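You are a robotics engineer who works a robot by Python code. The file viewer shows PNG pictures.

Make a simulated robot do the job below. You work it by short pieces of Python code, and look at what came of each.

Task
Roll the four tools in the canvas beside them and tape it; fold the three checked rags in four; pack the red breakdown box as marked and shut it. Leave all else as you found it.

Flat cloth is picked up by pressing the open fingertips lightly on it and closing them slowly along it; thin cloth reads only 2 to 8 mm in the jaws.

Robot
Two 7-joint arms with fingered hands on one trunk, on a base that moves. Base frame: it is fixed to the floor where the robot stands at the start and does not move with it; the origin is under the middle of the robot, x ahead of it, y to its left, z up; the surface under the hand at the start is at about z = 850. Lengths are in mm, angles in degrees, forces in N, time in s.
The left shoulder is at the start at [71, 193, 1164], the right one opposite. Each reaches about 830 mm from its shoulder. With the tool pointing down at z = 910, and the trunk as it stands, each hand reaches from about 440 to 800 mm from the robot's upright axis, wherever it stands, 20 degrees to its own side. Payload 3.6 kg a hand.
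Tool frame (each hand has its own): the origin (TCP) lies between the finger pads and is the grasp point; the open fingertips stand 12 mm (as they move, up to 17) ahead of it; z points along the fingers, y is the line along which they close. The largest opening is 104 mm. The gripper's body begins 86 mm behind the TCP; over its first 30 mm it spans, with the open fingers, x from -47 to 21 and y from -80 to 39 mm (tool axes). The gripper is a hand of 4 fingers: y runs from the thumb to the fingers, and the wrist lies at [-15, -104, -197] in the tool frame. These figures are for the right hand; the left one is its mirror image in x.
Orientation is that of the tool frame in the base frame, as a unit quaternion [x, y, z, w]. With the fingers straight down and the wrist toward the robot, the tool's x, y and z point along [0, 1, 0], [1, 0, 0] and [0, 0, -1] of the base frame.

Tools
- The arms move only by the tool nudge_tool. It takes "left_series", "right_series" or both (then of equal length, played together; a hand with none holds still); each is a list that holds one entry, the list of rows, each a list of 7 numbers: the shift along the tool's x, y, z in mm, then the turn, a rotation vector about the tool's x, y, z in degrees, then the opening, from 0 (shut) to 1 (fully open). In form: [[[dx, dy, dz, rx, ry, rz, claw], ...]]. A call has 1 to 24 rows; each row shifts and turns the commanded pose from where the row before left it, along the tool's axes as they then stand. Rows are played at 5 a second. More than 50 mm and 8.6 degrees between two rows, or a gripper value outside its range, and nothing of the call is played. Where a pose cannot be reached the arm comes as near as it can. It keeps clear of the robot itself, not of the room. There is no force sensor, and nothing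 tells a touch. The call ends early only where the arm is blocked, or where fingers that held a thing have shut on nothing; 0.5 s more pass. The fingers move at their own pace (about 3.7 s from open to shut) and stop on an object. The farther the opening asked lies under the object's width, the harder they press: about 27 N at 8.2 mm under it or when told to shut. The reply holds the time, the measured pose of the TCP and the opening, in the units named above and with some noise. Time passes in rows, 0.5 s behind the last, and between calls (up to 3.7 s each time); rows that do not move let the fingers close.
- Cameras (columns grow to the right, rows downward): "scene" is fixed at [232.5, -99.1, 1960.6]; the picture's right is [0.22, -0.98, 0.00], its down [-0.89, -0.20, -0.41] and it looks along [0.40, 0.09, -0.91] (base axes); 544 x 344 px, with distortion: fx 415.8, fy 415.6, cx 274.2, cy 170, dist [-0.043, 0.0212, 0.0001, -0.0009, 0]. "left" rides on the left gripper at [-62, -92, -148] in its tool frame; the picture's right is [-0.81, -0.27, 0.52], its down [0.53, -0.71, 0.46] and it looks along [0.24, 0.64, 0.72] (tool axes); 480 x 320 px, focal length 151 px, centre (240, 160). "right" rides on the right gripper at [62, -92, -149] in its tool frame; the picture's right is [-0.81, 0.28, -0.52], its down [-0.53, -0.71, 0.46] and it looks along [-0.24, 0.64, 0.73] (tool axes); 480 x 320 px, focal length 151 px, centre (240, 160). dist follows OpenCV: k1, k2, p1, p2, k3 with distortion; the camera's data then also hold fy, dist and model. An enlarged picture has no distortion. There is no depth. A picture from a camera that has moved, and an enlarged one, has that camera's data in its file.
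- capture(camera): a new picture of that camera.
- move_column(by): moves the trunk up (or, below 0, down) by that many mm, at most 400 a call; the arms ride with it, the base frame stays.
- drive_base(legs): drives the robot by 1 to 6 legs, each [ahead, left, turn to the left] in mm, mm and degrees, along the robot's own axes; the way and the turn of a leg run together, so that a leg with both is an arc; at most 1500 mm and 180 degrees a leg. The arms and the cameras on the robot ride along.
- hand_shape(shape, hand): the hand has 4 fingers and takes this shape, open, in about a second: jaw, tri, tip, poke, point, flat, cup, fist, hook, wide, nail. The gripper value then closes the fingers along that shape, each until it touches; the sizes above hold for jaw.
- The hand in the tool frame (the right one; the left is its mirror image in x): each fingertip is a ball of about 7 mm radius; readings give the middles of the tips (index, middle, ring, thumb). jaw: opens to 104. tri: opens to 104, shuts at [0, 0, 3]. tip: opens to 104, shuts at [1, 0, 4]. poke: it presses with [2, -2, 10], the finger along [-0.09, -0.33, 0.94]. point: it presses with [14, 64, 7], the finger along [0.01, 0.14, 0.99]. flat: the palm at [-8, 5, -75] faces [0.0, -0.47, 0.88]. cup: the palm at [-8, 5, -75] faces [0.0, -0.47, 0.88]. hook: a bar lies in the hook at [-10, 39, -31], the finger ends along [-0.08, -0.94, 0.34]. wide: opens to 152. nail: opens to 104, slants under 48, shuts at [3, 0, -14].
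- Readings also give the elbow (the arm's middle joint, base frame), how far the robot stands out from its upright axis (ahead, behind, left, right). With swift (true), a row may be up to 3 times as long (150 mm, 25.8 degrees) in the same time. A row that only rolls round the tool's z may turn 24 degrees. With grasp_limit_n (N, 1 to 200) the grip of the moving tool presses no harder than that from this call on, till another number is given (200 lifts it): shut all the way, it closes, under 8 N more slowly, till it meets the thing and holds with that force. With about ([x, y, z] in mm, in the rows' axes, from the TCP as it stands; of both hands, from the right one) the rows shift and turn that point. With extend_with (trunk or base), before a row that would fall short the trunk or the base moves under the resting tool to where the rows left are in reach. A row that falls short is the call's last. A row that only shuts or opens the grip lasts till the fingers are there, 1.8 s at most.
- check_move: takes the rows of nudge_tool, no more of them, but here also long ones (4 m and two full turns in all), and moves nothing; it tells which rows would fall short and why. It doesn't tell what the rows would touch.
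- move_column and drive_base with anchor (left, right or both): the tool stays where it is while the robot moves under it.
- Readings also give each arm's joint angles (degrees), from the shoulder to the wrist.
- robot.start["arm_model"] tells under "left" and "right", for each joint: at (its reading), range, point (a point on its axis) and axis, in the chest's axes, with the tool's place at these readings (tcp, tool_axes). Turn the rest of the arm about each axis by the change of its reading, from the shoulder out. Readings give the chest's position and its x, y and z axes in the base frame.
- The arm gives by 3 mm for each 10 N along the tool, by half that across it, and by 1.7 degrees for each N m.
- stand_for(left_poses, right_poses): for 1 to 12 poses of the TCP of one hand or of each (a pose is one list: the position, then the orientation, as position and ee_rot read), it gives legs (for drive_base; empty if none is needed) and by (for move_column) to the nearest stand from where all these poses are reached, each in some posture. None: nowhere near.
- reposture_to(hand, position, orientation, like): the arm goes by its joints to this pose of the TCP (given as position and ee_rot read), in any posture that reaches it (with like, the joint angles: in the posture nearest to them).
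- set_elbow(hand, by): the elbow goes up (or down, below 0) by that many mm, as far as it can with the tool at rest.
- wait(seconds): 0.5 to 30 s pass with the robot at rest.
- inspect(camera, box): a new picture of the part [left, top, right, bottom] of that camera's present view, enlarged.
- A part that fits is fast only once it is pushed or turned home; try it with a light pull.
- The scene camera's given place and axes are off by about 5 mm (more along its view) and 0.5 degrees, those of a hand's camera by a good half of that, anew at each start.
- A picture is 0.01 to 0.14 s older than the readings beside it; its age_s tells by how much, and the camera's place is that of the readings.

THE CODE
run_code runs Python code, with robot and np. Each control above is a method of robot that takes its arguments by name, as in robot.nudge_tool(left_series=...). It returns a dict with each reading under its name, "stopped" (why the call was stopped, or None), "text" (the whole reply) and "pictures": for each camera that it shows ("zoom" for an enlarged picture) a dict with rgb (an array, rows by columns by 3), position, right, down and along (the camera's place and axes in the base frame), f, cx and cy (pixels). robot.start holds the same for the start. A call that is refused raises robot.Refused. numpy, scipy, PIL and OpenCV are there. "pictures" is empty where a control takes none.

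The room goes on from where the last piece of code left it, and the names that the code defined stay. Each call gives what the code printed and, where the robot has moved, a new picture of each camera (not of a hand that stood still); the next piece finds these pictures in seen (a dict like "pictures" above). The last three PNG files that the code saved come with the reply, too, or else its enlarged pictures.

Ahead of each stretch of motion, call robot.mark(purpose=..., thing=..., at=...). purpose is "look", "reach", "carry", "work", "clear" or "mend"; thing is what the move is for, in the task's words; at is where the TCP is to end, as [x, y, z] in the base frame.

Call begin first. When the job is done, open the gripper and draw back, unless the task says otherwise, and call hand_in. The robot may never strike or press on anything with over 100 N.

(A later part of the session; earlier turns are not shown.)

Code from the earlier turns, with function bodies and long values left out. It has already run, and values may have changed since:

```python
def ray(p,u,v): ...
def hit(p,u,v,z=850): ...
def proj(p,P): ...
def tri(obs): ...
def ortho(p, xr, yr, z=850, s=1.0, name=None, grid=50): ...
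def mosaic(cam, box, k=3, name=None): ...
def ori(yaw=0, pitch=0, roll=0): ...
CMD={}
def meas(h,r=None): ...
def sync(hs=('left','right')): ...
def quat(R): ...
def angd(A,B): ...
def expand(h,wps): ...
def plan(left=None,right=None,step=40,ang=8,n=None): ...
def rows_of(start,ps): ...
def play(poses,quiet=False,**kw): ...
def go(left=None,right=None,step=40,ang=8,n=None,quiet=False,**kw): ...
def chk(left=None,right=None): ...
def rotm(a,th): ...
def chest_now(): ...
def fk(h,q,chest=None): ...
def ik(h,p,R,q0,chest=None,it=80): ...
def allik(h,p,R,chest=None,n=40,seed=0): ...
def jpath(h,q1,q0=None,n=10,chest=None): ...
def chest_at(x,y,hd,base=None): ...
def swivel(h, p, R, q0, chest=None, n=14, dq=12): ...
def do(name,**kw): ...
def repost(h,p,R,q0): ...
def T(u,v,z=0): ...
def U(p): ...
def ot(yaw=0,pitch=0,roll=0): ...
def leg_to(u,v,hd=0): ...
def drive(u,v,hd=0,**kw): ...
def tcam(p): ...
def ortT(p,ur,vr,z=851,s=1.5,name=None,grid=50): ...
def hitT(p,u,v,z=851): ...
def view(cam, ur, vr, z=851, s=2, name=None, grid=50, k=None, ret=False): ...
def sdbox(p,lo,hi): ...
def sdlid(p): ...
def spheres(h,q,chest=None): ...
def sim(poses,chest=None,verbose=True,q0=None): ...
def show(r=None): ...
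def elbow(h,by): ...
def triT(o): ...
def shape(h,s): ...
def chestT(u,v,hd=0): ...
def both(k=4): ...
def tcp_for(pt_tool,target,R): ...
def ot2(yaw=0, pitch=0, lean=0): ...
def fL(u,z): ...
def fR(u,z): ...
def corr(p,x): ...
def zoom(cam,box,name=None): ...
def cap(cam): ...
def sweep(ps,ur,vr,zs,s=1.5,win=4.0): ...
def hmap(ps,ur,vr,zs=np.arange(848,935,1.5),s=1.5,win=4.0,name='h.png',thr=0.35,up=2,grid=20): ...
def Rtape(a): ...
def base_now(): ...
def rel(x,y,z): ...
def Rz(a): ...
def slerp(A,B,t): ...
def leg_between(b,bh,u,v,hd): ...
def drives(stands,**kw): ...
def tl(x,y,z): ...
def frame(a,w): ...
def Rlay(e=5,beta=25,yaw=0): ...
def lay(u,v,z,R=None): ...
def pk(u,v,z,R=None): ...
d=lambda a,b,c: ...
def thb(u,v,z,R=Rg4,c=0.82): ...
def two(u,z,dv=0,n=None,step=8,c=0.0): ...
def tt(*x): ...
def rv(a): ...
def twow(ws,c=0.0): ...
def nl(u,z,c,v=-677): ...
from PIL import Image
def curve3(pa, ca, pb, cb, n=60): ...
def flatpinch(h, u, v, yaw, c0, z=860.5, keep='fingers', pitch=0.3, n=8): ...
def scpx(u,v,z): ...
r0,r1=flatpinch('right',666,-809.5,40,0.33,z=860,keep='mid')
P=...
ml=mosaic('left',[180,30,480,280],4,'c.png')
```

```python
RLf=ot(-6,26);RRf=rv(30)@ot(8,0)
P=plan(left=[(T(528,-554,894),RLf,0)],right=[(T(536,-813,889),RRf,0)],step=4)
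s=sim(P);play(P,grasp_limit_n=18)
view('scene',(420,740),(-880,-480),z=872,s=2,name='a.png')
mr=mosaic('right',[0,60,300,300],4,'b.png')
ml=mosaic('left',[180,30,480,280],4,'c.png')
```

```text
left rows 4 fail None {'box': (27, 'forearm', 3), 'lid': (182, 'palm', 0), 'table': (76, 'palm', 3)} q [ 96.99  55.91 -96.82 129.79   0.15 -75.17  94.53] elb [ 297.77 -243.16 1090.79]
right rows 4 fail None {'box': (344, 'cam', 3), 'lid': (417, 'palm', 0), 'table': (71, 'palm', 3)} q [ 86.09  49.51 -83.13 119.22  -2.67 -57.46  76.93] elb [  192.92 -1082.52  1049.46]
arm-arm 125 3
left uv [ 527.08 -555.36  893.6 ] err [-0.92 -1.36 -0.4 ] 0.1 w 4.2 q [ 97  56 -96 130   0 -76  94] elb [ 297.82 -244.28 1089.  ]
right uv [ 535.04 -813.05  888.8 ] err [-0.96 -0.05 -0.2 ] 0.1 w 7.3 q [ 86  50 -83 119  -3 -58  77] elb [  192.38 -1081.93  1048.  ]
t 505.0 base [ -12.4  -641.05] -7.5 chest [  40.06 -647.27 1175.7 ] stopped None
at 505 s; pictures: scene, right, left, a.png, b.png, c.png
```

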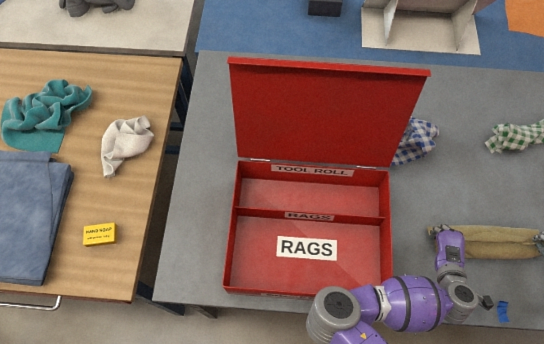

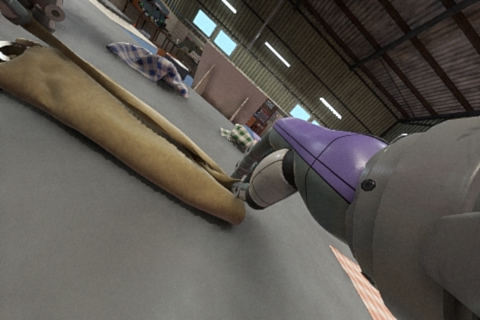

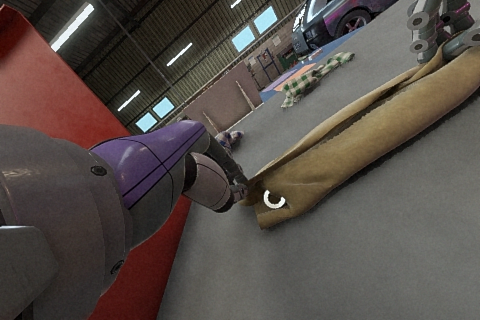

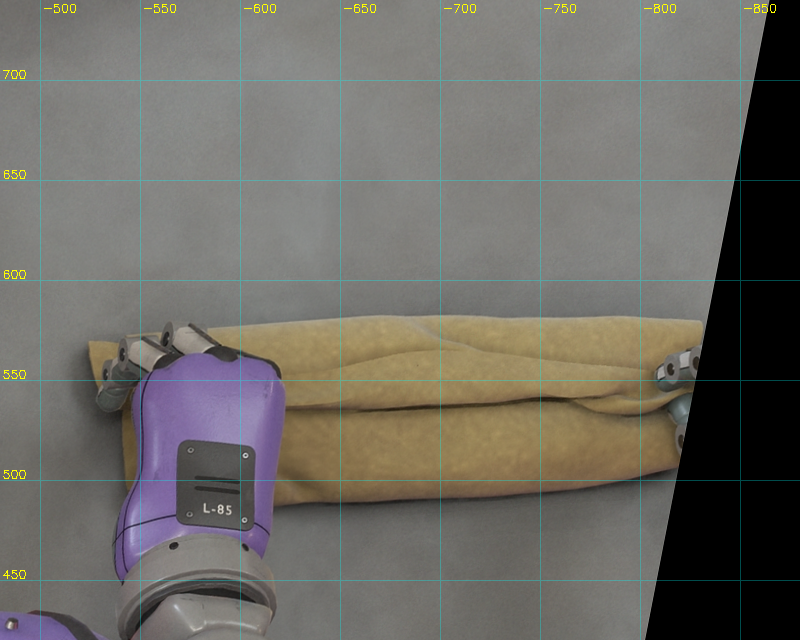

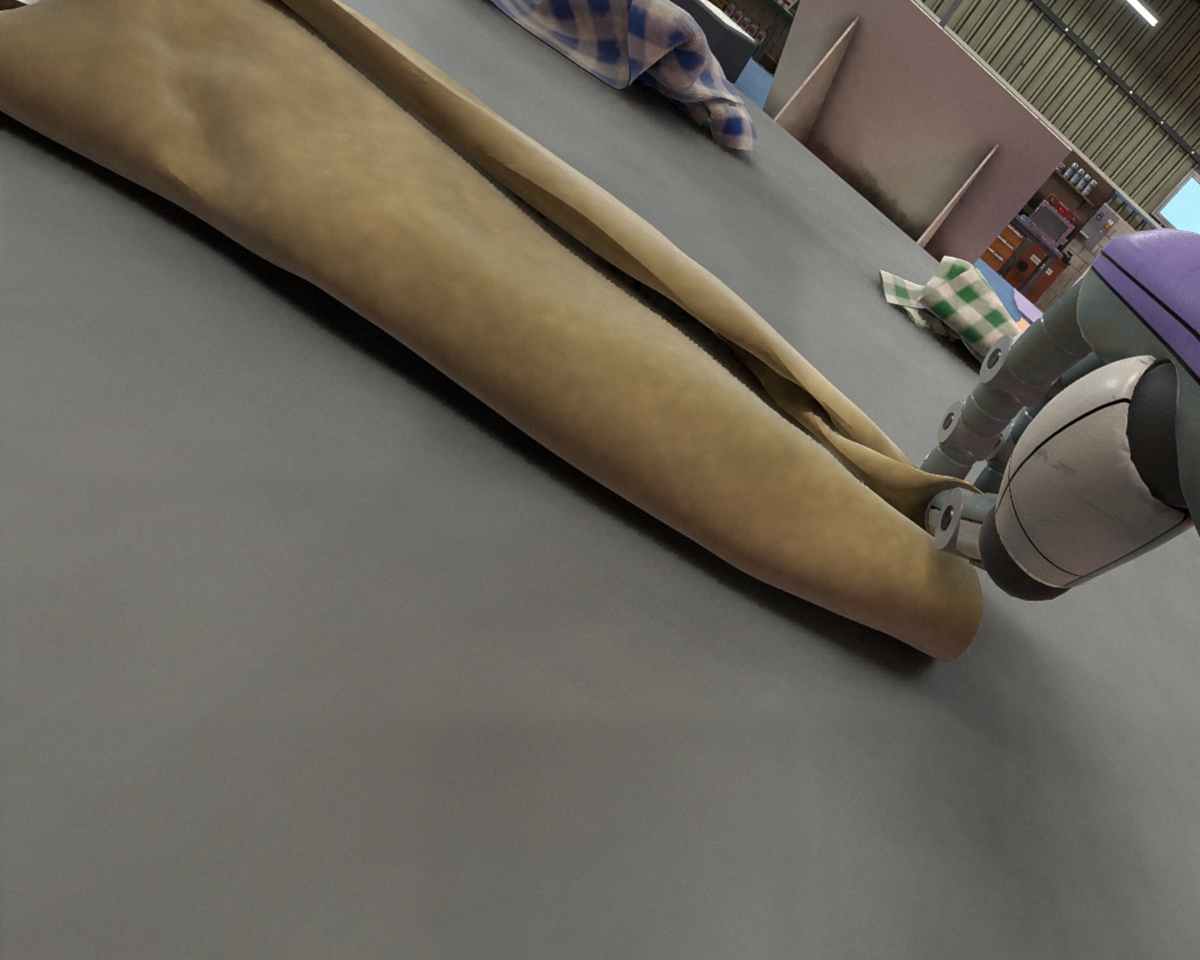

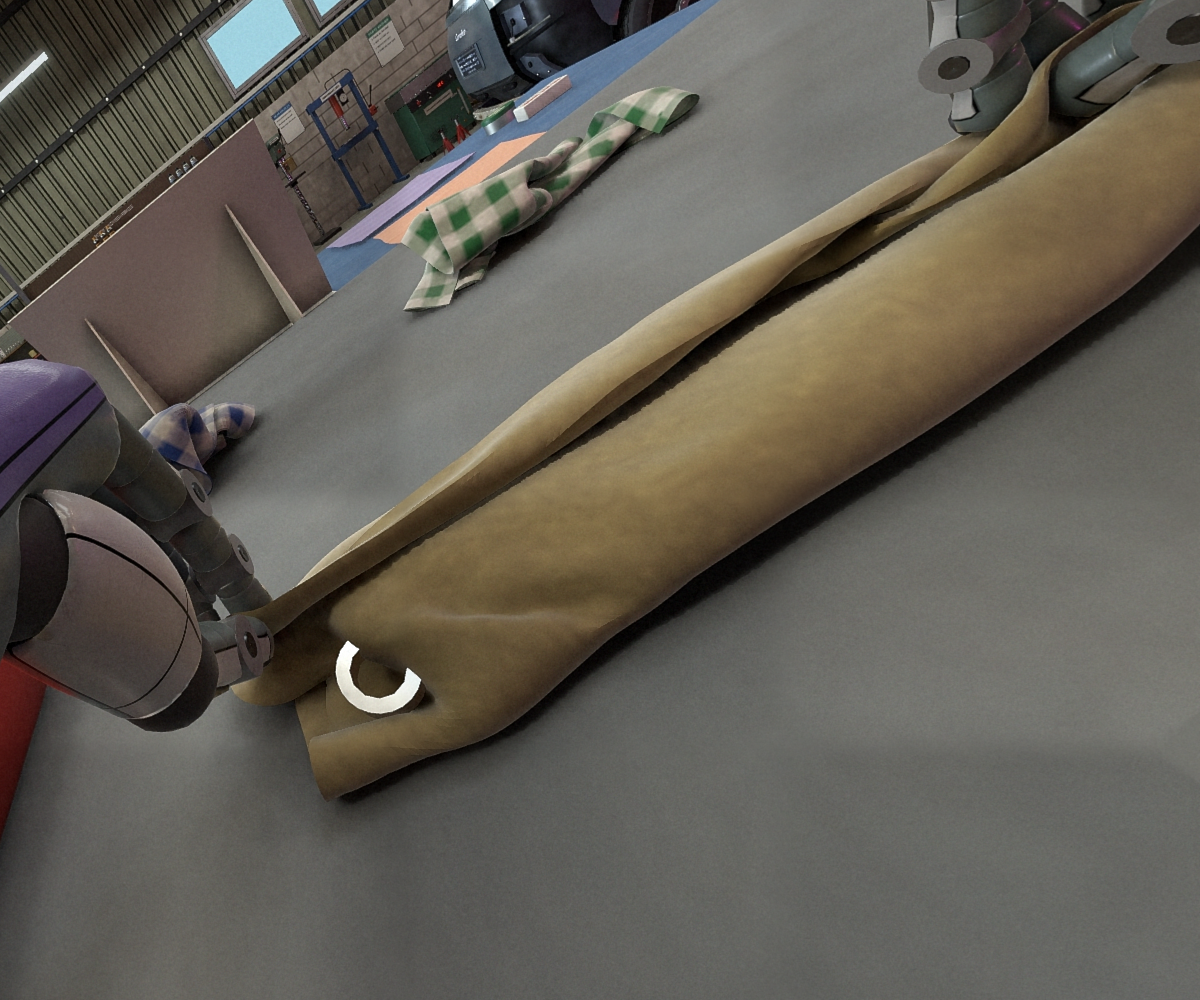

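```python
robot.mark(purpose='clear',thing='canvas (far flap)',at=list(map(float,T(520,-815,935))))
p0=CMD['right'][0];y=RRf[:,1]
P=plan(right=[(p0+y*7,RRf,0.22),(p0+y*7+d(-10,-4,18),RRf,0.24),(T(510,-815,935),rv(20)@ot(8,0),0.24)],n=[3,2,2])
s=sim(P);play(P)
view('scene',(420,740),(-880,-480),z=872,s=2,name='a.png')
mr=mosaic('right',[0,60,300,300],4,'b.png')
ml=mosaic('left',[180,30,480,280],4,'c.png')
```

```text
right rows 7 fail None {'box': (343, 'cam', 2), 'lid': (419, 'palm', 2), 'table': (72, 'palm', 0)} q [ 96.24  52.09 -81.16 125.88  21.56 -65.11  68.03] elb [  200.07 -1093.65  1089.86]
arm-arm 123 2
left uv [ 527.19 -555.28  893.7 ] err [-0.81 -1.28 -0.3 ] 0.1 w 4.2 q [ 97  56 -96 130   0 -76  94] elb [ 297.82 -244.28 1089.  ]
right uv [ 508.46 -815.6   934.1 ] err [-1.54 -0.6  -0.9 ] 0.1 w 25.2 q [ 97  52 -82 126  21 -65  68] elb [  198.49 -1094.99  1091.  ]
t 506.9 base [ -12.4  -641.05] -7.5 chest [  40.06 -647.27 1175.3 ] stopped None
at 507 s; pictures: scene, right, a.png, b.png, c.png
```

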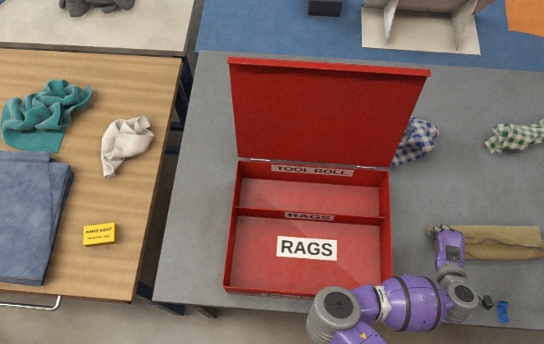

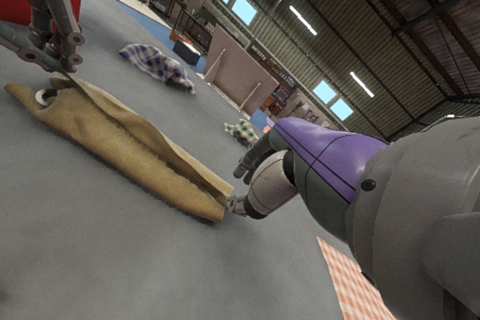

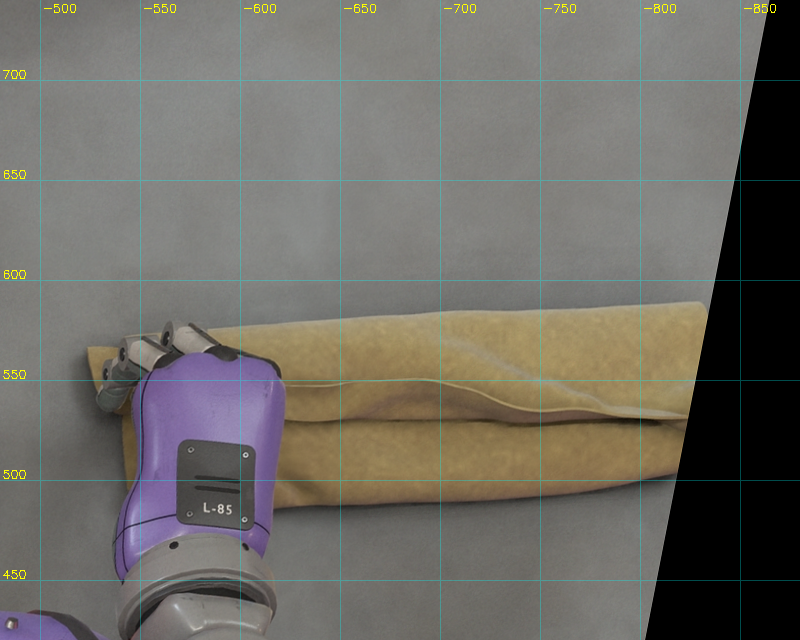

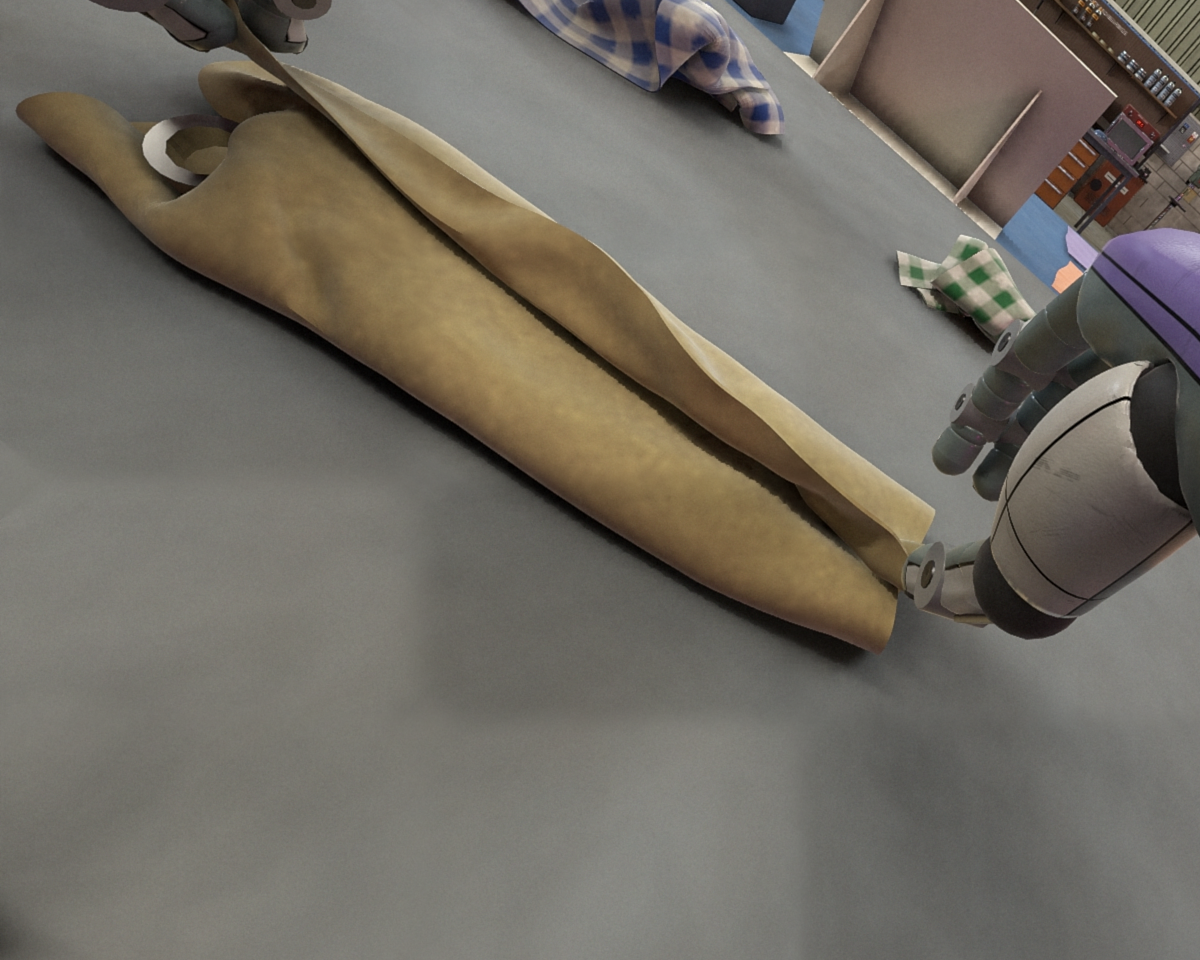

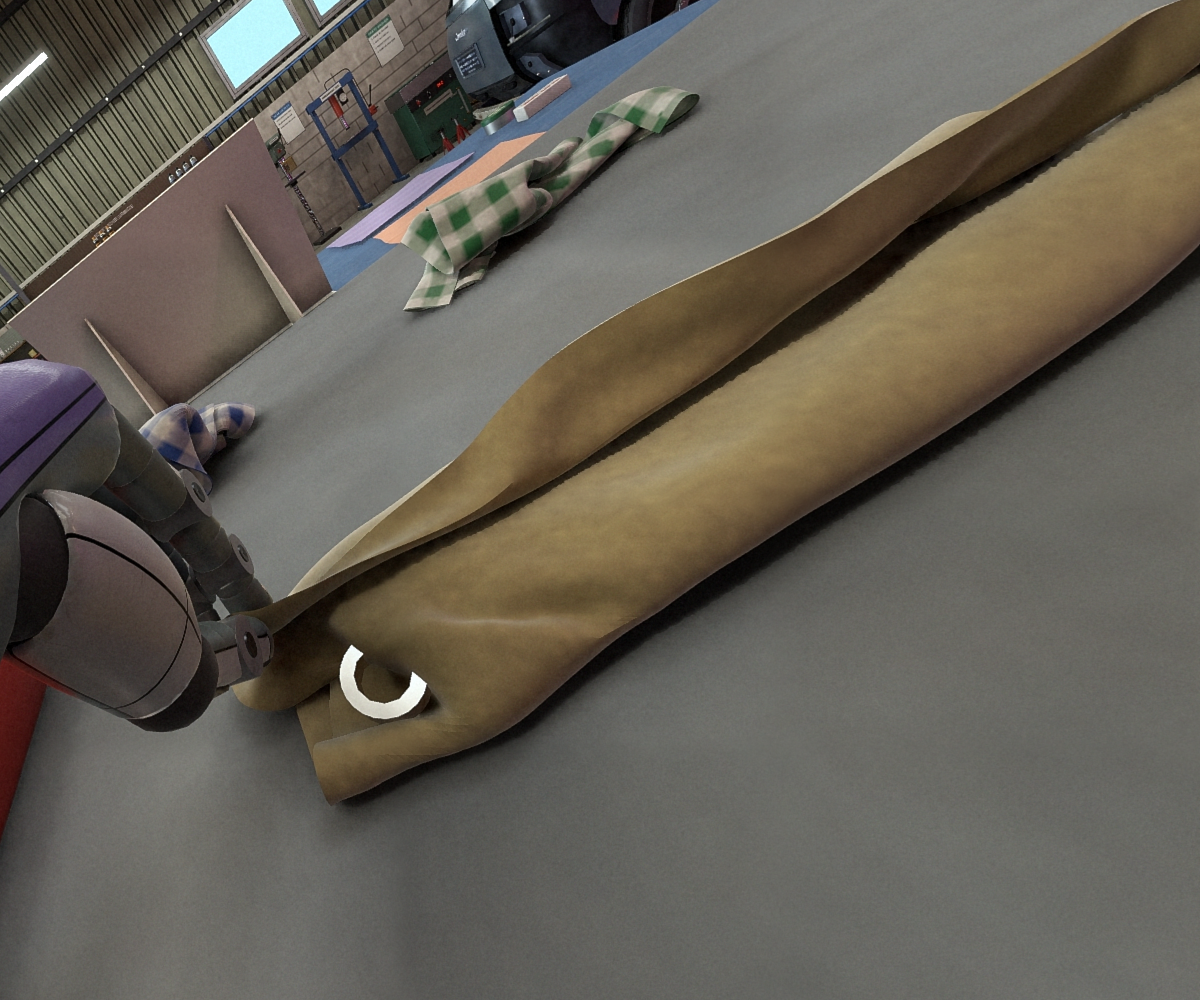

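```python
ms=mosaic('scene',[420,210,544,275],6,'a.png')
H=hmap([ml,mr],(470,610),(-850,-520),zs=np.arange(848,915,1.5),s=2,name='h.png')
curve3(ml,[(450,468),(500,405),(570,340),(660,292),(800,228),(900,165),(1000,105),(1150,8)],mr,[(300,90),(400,150),(500,197),(560,222),(620,265),(670,330),(715,380),(790,440),(850,505),(905,545)])
```

```text
(450, 468) (0.0, array([ 593.4, -645.3,  864.7]), array([594., 246.]))
(500, 405) (0.0, array([ 494.9, -641.3,  925. ]), array([372., 133.]))
(570, 340) (0.0, array([ 534.6, -678.1,  909.1]), array([597., 249.]))
(660, 292) (0.2, array([ 530.9, -701.5,  907.5]), array([650., 303.]))
(800, 228) (0.2, array([ 527.5, -735.4,  901.7]), array([723., 386.]))
(900, 165) (0.0, array([ 529.7, -763.6,  899.1]), array([790., 440.]))
(1000, 105) (0.2, array([ 522.2, -779.5,  901.7]), array([823., 476.]))
(1150, 8) (0.2, array([ 517.4, -806.6,  903.5]), array([885., 531.]))
at 507 s; pictures: a.png, h.png
```

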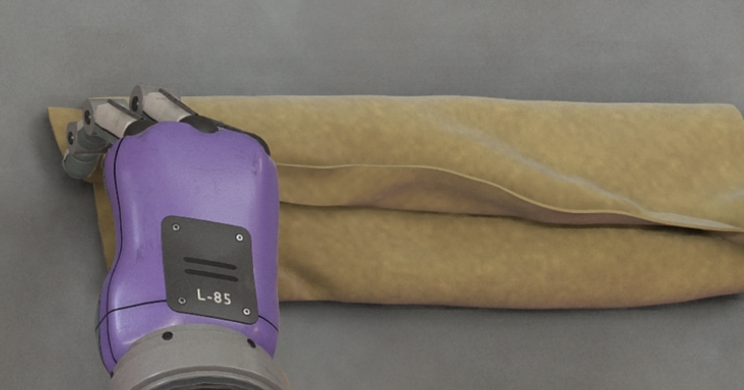

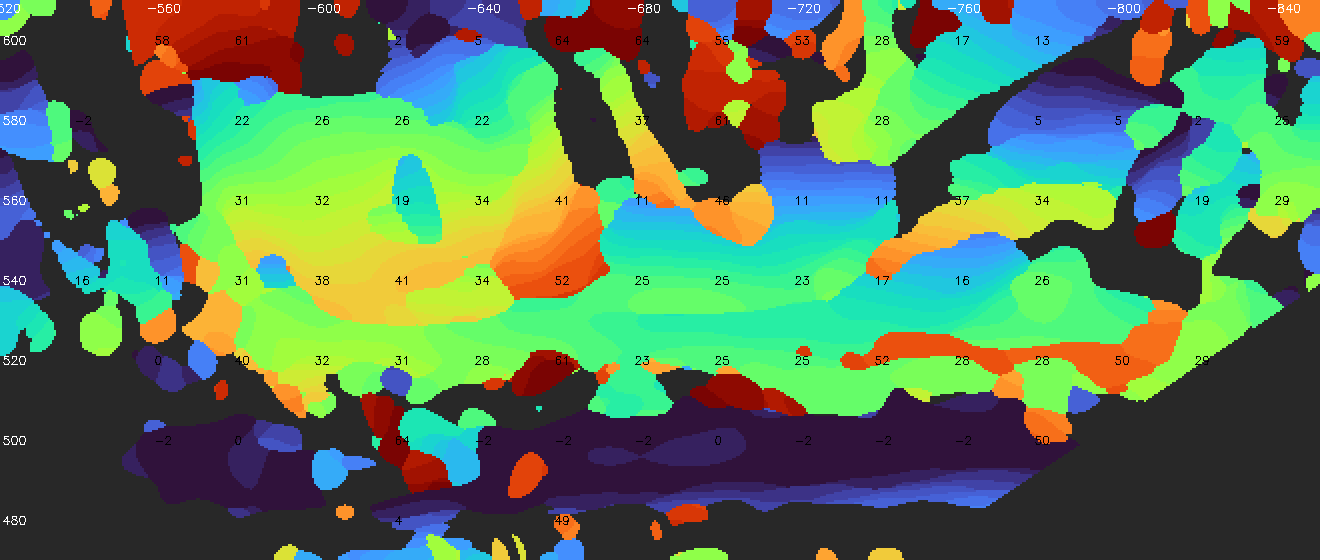

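```python
def ft(u,v,z,R,c,h='right'):
    # pose that puts the point between index and middle fingertip centres at (u,v,z)
    sx=1 if h=='right' else -1
    return (T(u,v,z)-R@np.array([-2.5*sx,7+52*c,3.5]),R,c)
Rk=ot(6,0)
robot.mark(purpose='work',thing='canvas (smooth the flap edge down)',at=list(map(float,ft(515,-718,886,Rk,0.4)[0])))
P=plan(right=[ft(560,-722,932,Rk,0.4),ft(558,-720,901,Rk,0.4),ft(538,-720,901,Rk,0.4),ft(524,-720,896,Rk,0.4),ft(516,-720,886,Rk,0.4)],step=[35,16,10,6,4])
s=sim(P);play(P)
view('scene',(420,740),(-880,-480),z=876,s=2,name='a.png')
mr=mosaic('right',[0,60,300,300],4,'b.png')
ml=mosaic('left',[180,30,480,280],4,'c.png')
```

```text
right rows 14 fail None {'box': (256, 'cam', 13), 'lid': (326, 'palm', 4), 'table': (72, 'palm', 13)} q [ 99.97  31.85 -84.05 114.38  39.72 -79.11  70.17] elb [  277.86 -1014.84  1080.43]
arm-arm 46 13
left uv [ 527.25 -555.59  894.1 ] err [-0.75 -1.59  0.1 ] 0.1 w 4.2 q [ 97  56 -96 130   0 -75  94] elb [ 297.82 -244.28 1090.  ]
right uv [ 486.38 -720.84  889.  ] err [-1.71 -0.42 -0.5 ] 0.4 w 40.9 q [100  32 -84 115  40 -79  70] elb [  276.07 -1016.71  1080.  ]
t 510.0 base [ -12.4  -641.05] -7.5 chest [  39.86 -647.24 1175.9 ] stopped None
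at 510 s; pictures: scene, right, a.png, b.png, c.png
```

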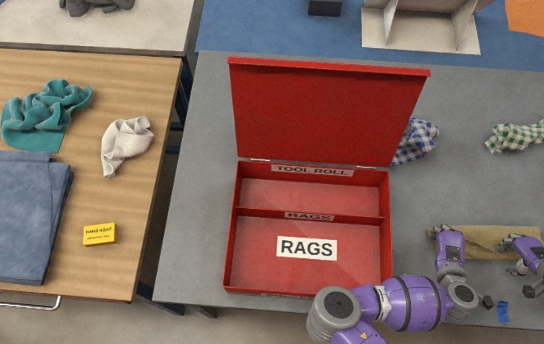

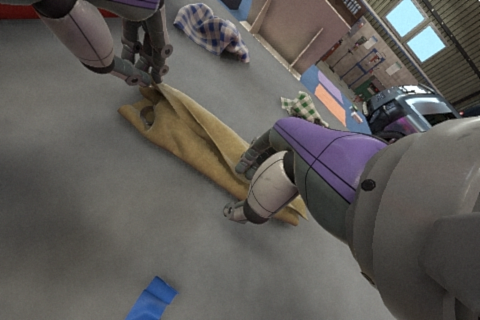

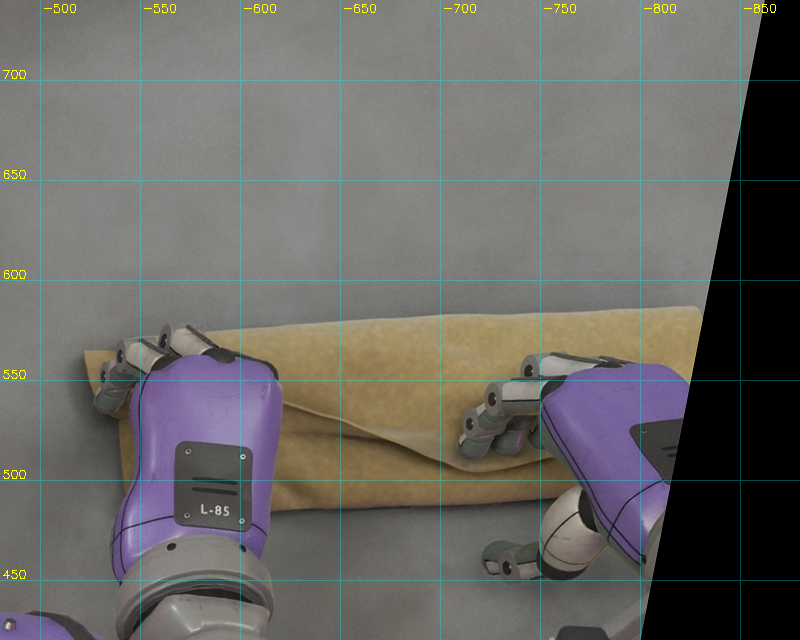

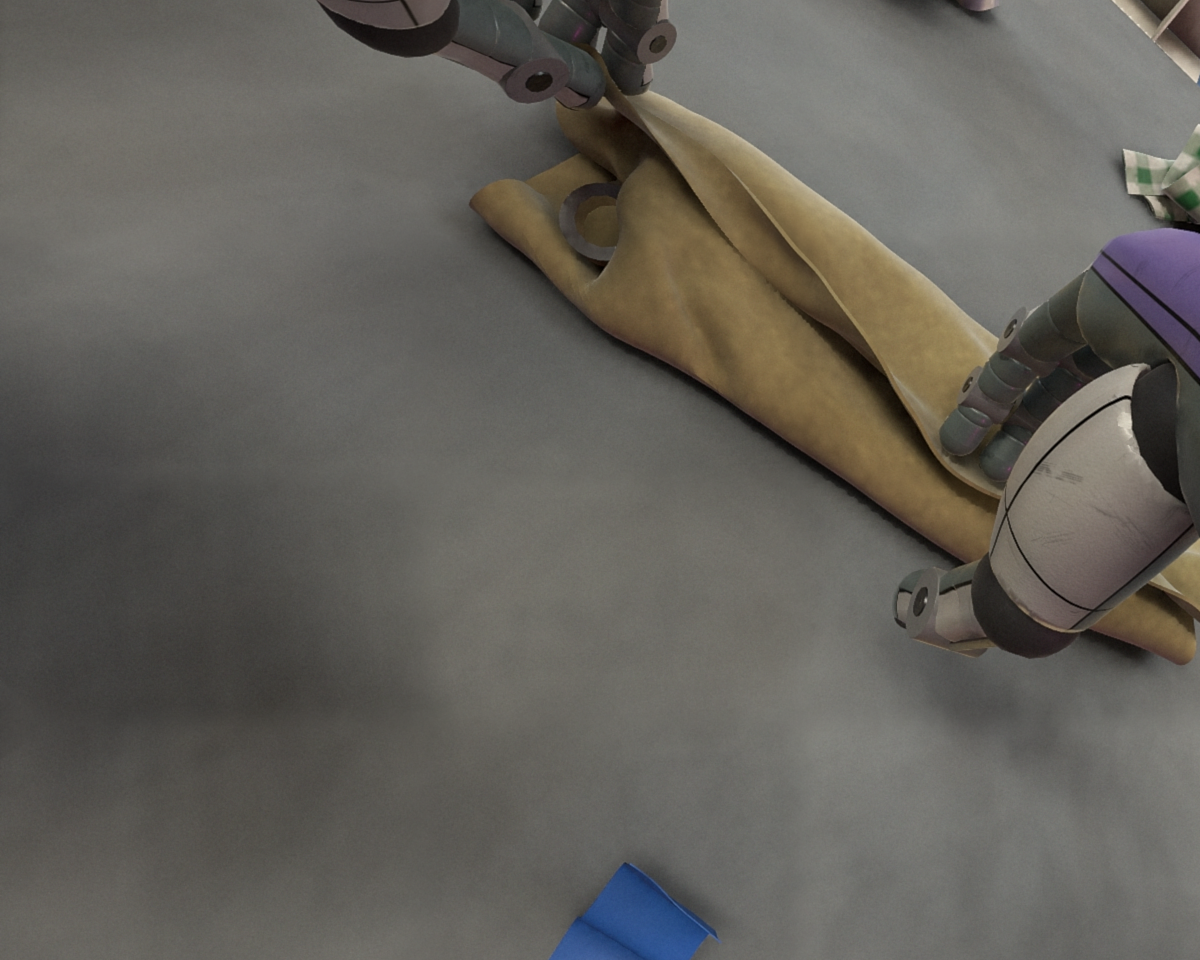

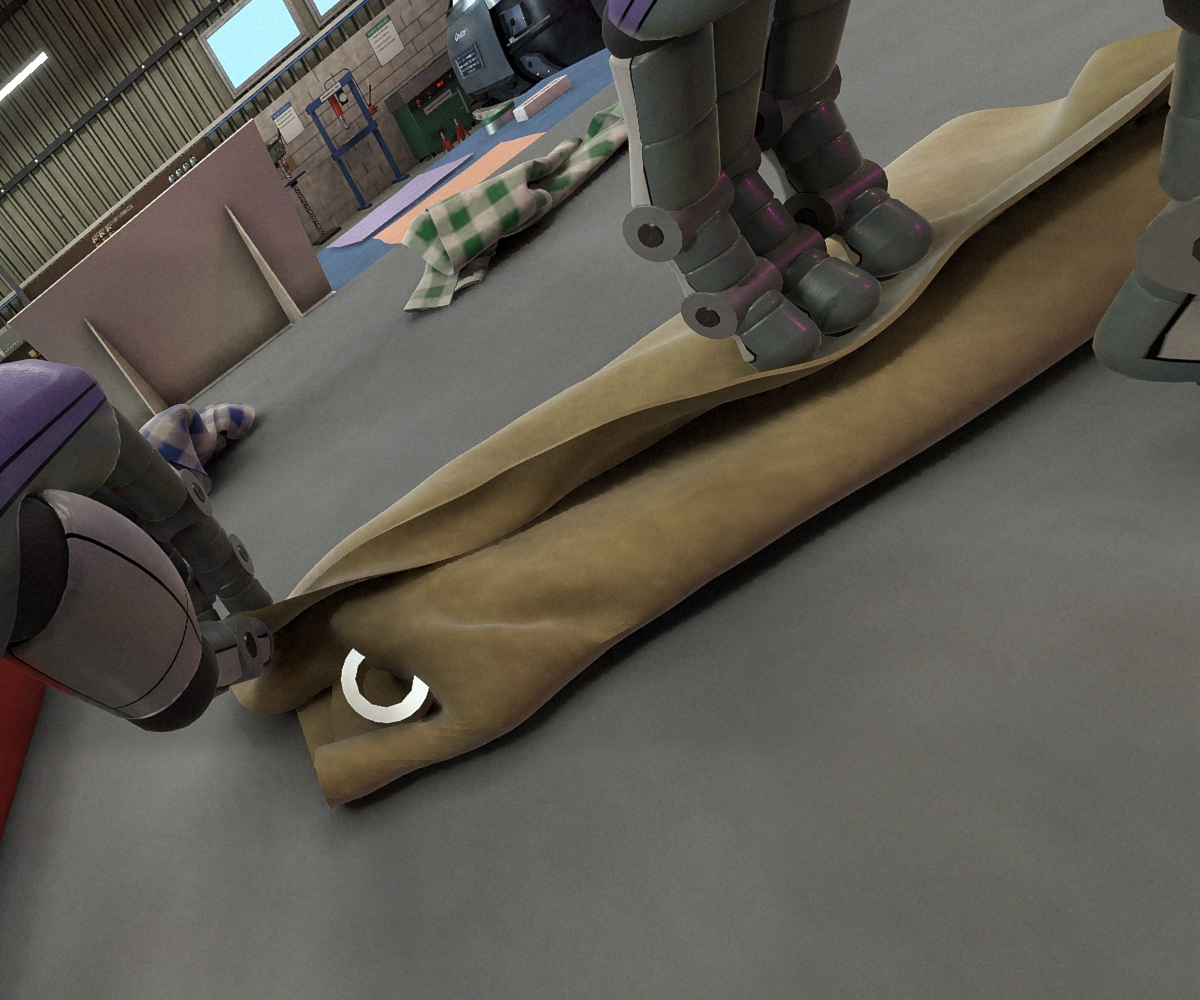

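```python
robot.mark(purpose='clear',thing='canvas (far flap)',at=list(map(float,T(515,-556,930))))
p0=CMD['left'][0];y=RLf[:,1]
P=plan(left=[(p0+y*7,RLf,0.22),(p0+y*7+d(-8,2,18),ot(-8,22),0.28),(T(520,-556,932),ot(-14,8),0.4)],n=[3,2,2])
s=sim(P);play(P)
view('scene',(420,740),(-880,-480),z=876,s=2,name='a.png')
mr=mosaic('right',[60,40,300,260],4,'b.png')
ml=mosaic('left',[180,30,480,280],4,'c.png')
```

```text
left rows 7 fail None {'box': (28, 'forearm', 0), 'lid': (183, 'palm', 6), 'table': (77, 'palm', 0)} q [110.95  57.91 -92.64 126.66  38.71 -67.66  73.47] elb [ 303.23 -237.24 1140.89]
arm-arm 39 4
left uv [ 518.99 -557.37  931.9 ] err [-1.01 -1.37 -0.1 ] 0.3 w 39.7 q [112  58 -93 127  39 -68  74] elb [ 303.81 -238.11 1141.  ]
right uv [ 486.39 -720.74  889.3 ] err [-1.7  -0.32 -0.2 ] 0.4 w 40.9 q [100  32 -84 115  40 -79  70] elb [  277.06 -1016.86  1080.  ]
t 511.9 base [ -12.4  -641.05] -7.5 chest [  40.08 -647.17 1174.8 ] stopped None
at 512 s; pictures: scene, left, a.png, b.png, c.png
```

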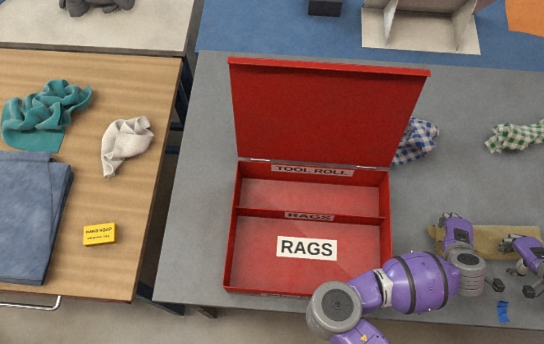

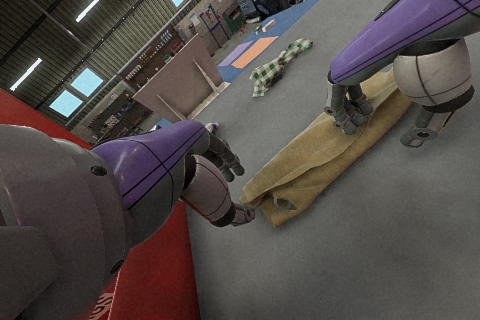

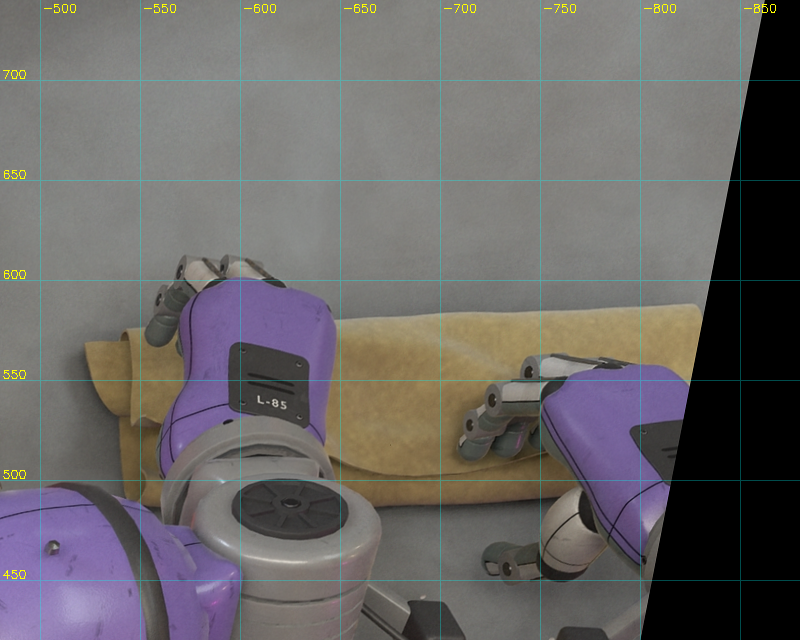

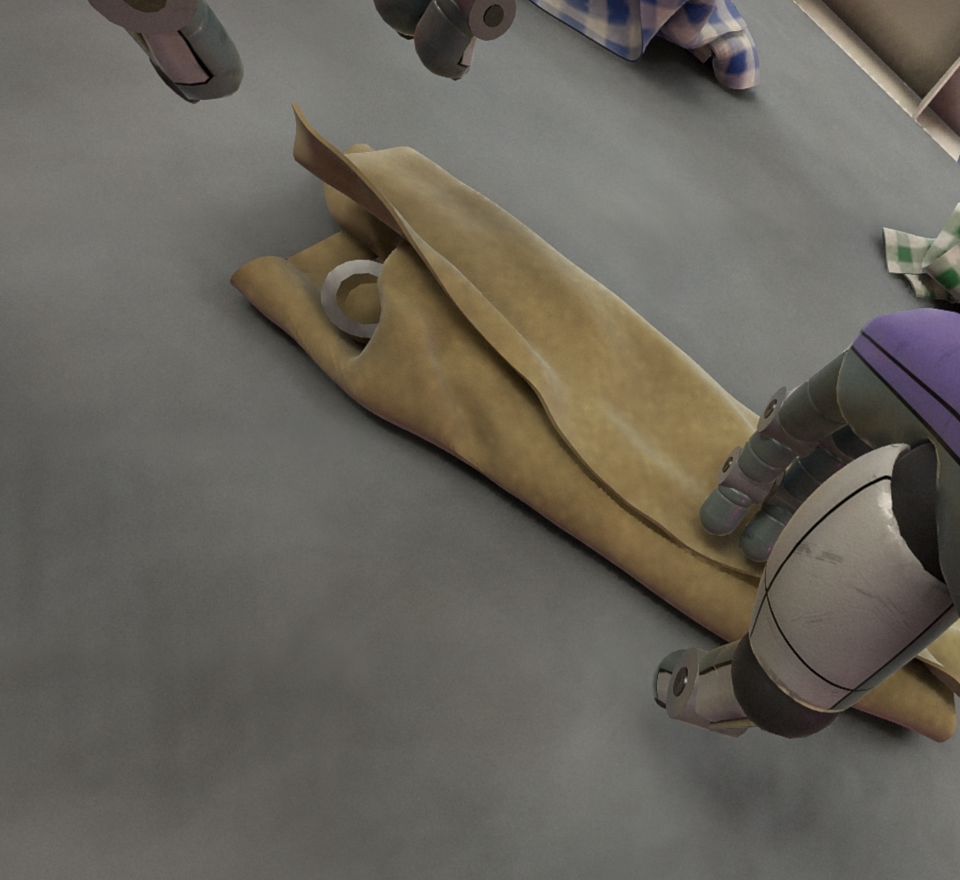

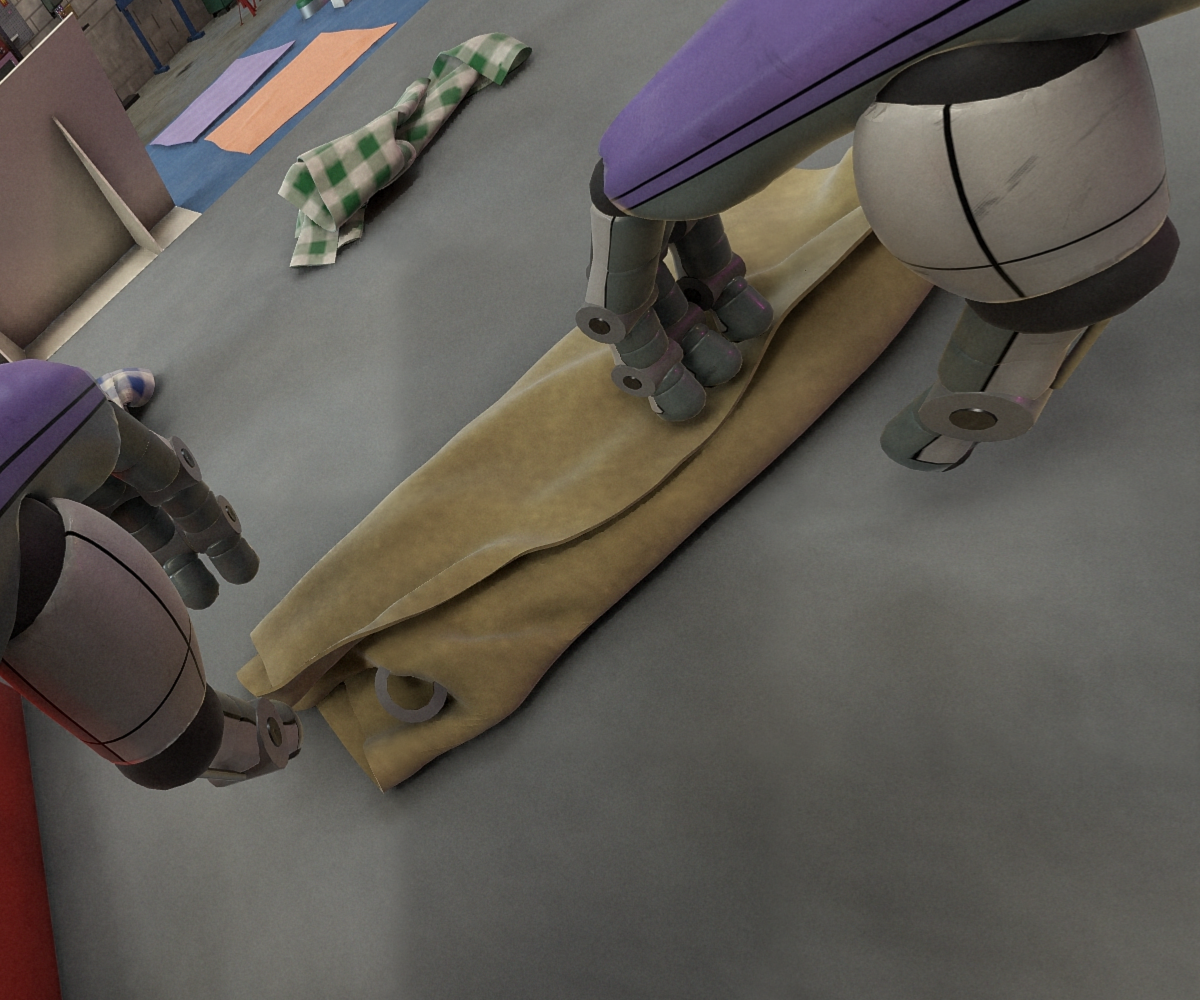

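```python
robot.mark(purpose='clear',thing='canvas (far flap)',at=list(map(float,ft(520,-775,925,ot(12,0),0.4)[0])))
P=plan(right=[ft(517,-720,902,Rk,0.4),ft(522,-785,922,ot(14,0),0.4)],step=[8,35])
s=sim(P);play(P)
view('scene',(420,740),(-880,-480),z=876,s=2,name='a.png')
mr=mosaic('right',[20,40,300,260],4,'b.png')
ml=mosaic('left',[200,30,440,250],5,'c.png')
```

```text
right rows 6 fail None {'box': (258, 'cam', 0), 'lid': (344, 'palm', 2), 'table': (77, 'palm', 0)} q [103.69  45.06 -80.42 116.13  51.73 -69.61  52.56] elb [  237.19 -1070.36  1109.07]
arm-arm 40 2
left uv [ 519.34 -557.02  931.6 ] err [-0.66 -1.02 -0.4 ] 0.2 w 39.9 q [111  58 -93 127  38 -68  74] elb [ 303.81 -238.11 1142.  ]
right uv [ 492.96 -789.69  925.5 ] err [-1.47 -0.39  0.  ] 0.2 w 40.9 q [103  45 -80 116  52 -70  53] elb [  235.46 -1071.25  1109.  ]
t 513.6 base [ -12.4  -641.05] -7.5 chest [  39.99 -647.06 1176.2 ] stopped None
at 514 s; pictures: scene, right, a.png, b.png, c.png
```

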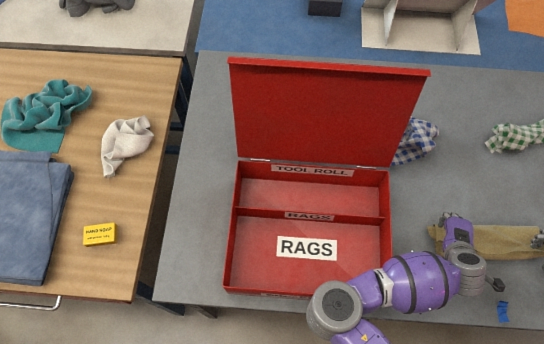

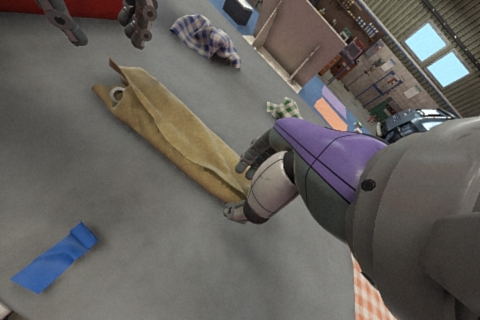

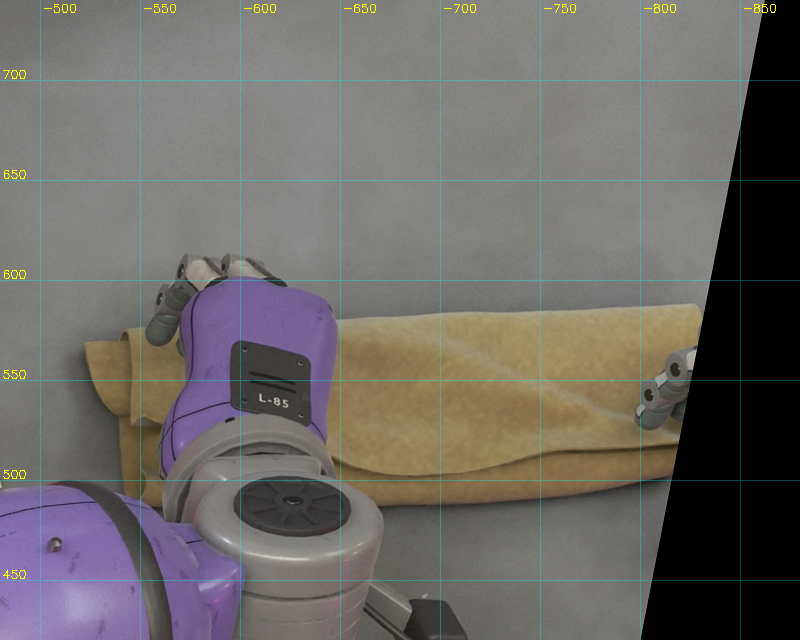

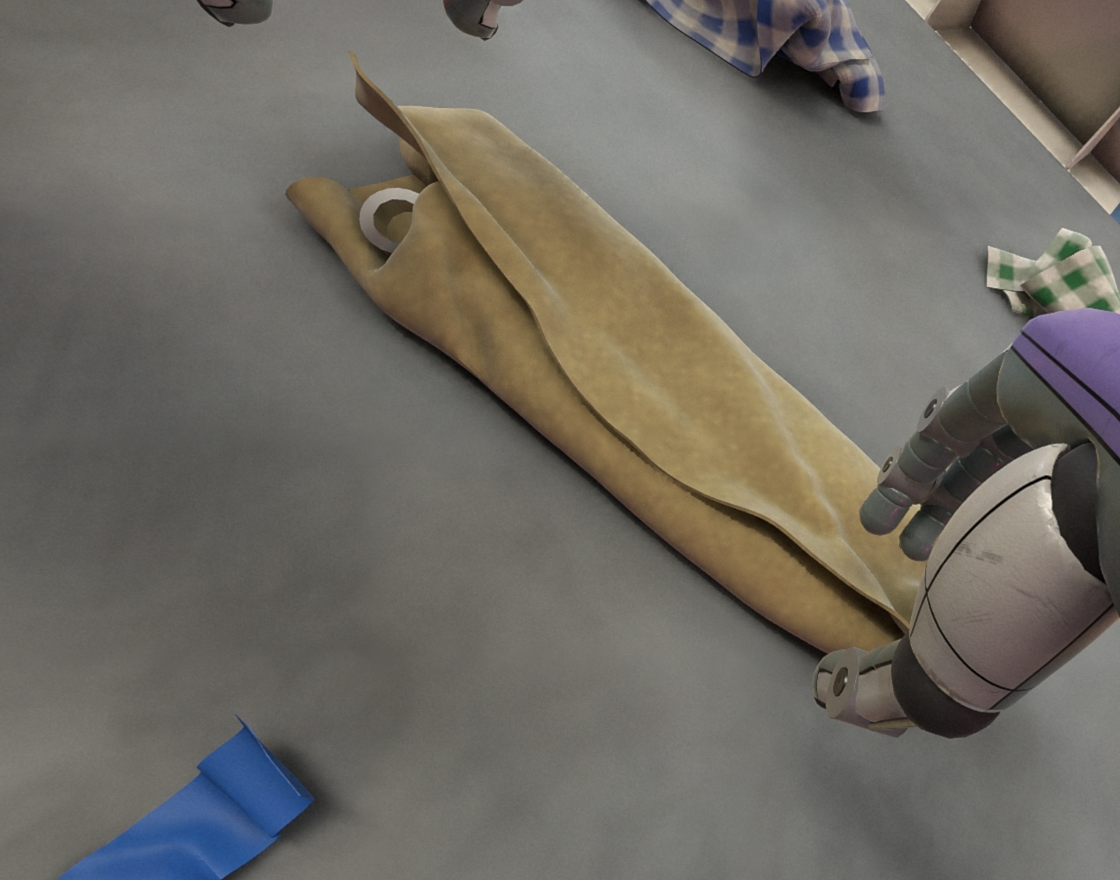

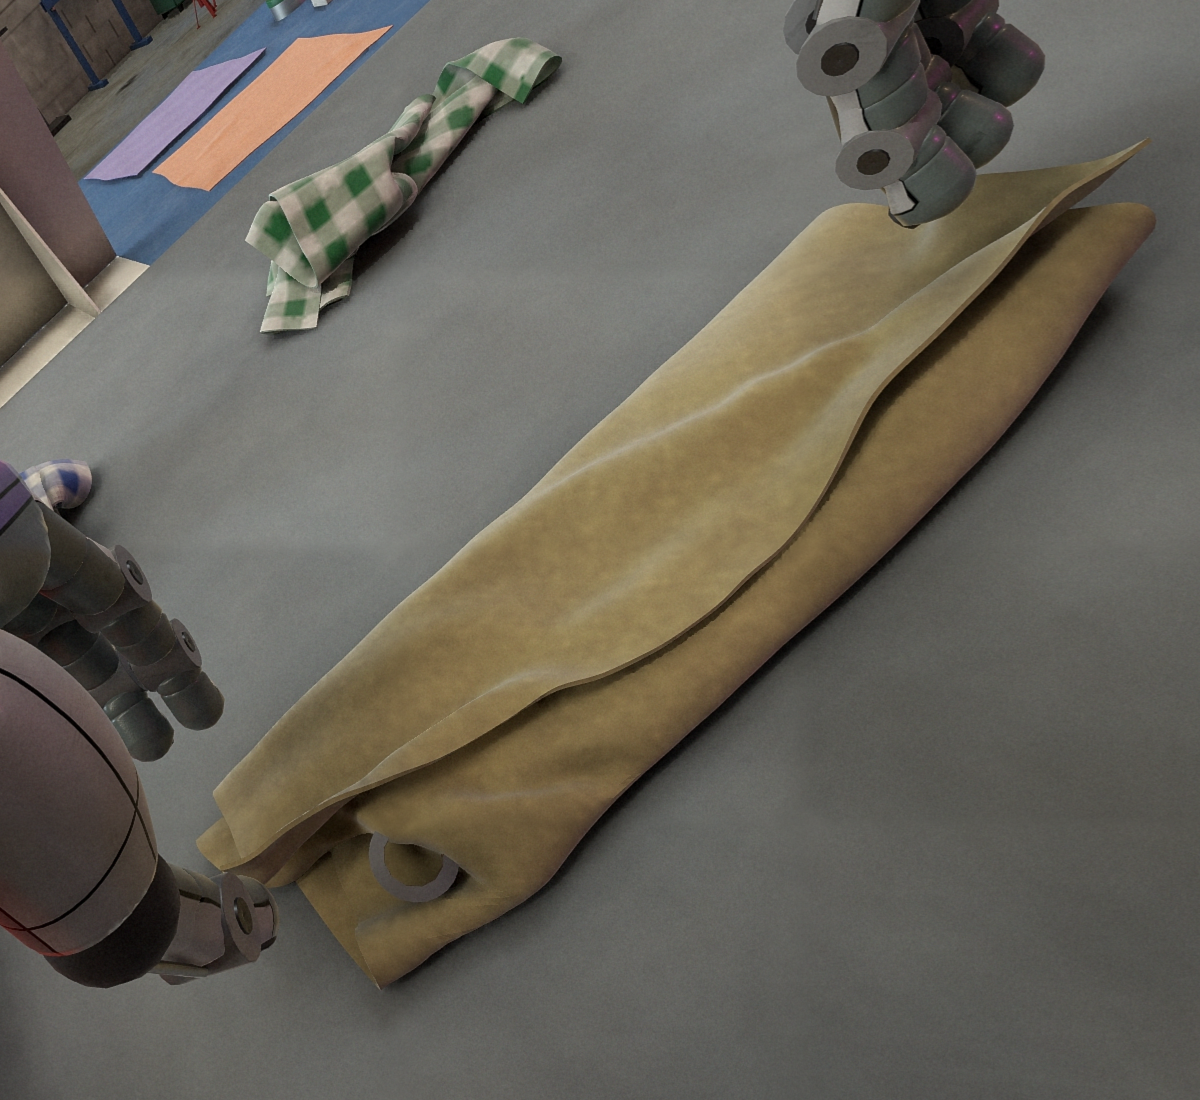

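```python
mr=mosaic('right',[0,205,110,305],6,'b.png')
ms=mosaic('scene',[480,290,525,335],6,'a.png')
p=cap('left');print(proj(p,np.array([T(384,-707,870),T(335,-707,850)])))
Image.fromarray(p['rgb']).resize((960,640),Image.LANCZOS).save('c.png')
```

```text
[[519.56 209.77]
 [664.3  291.24]]
at 514 s; pictures: b.png, a.png, c.png
```

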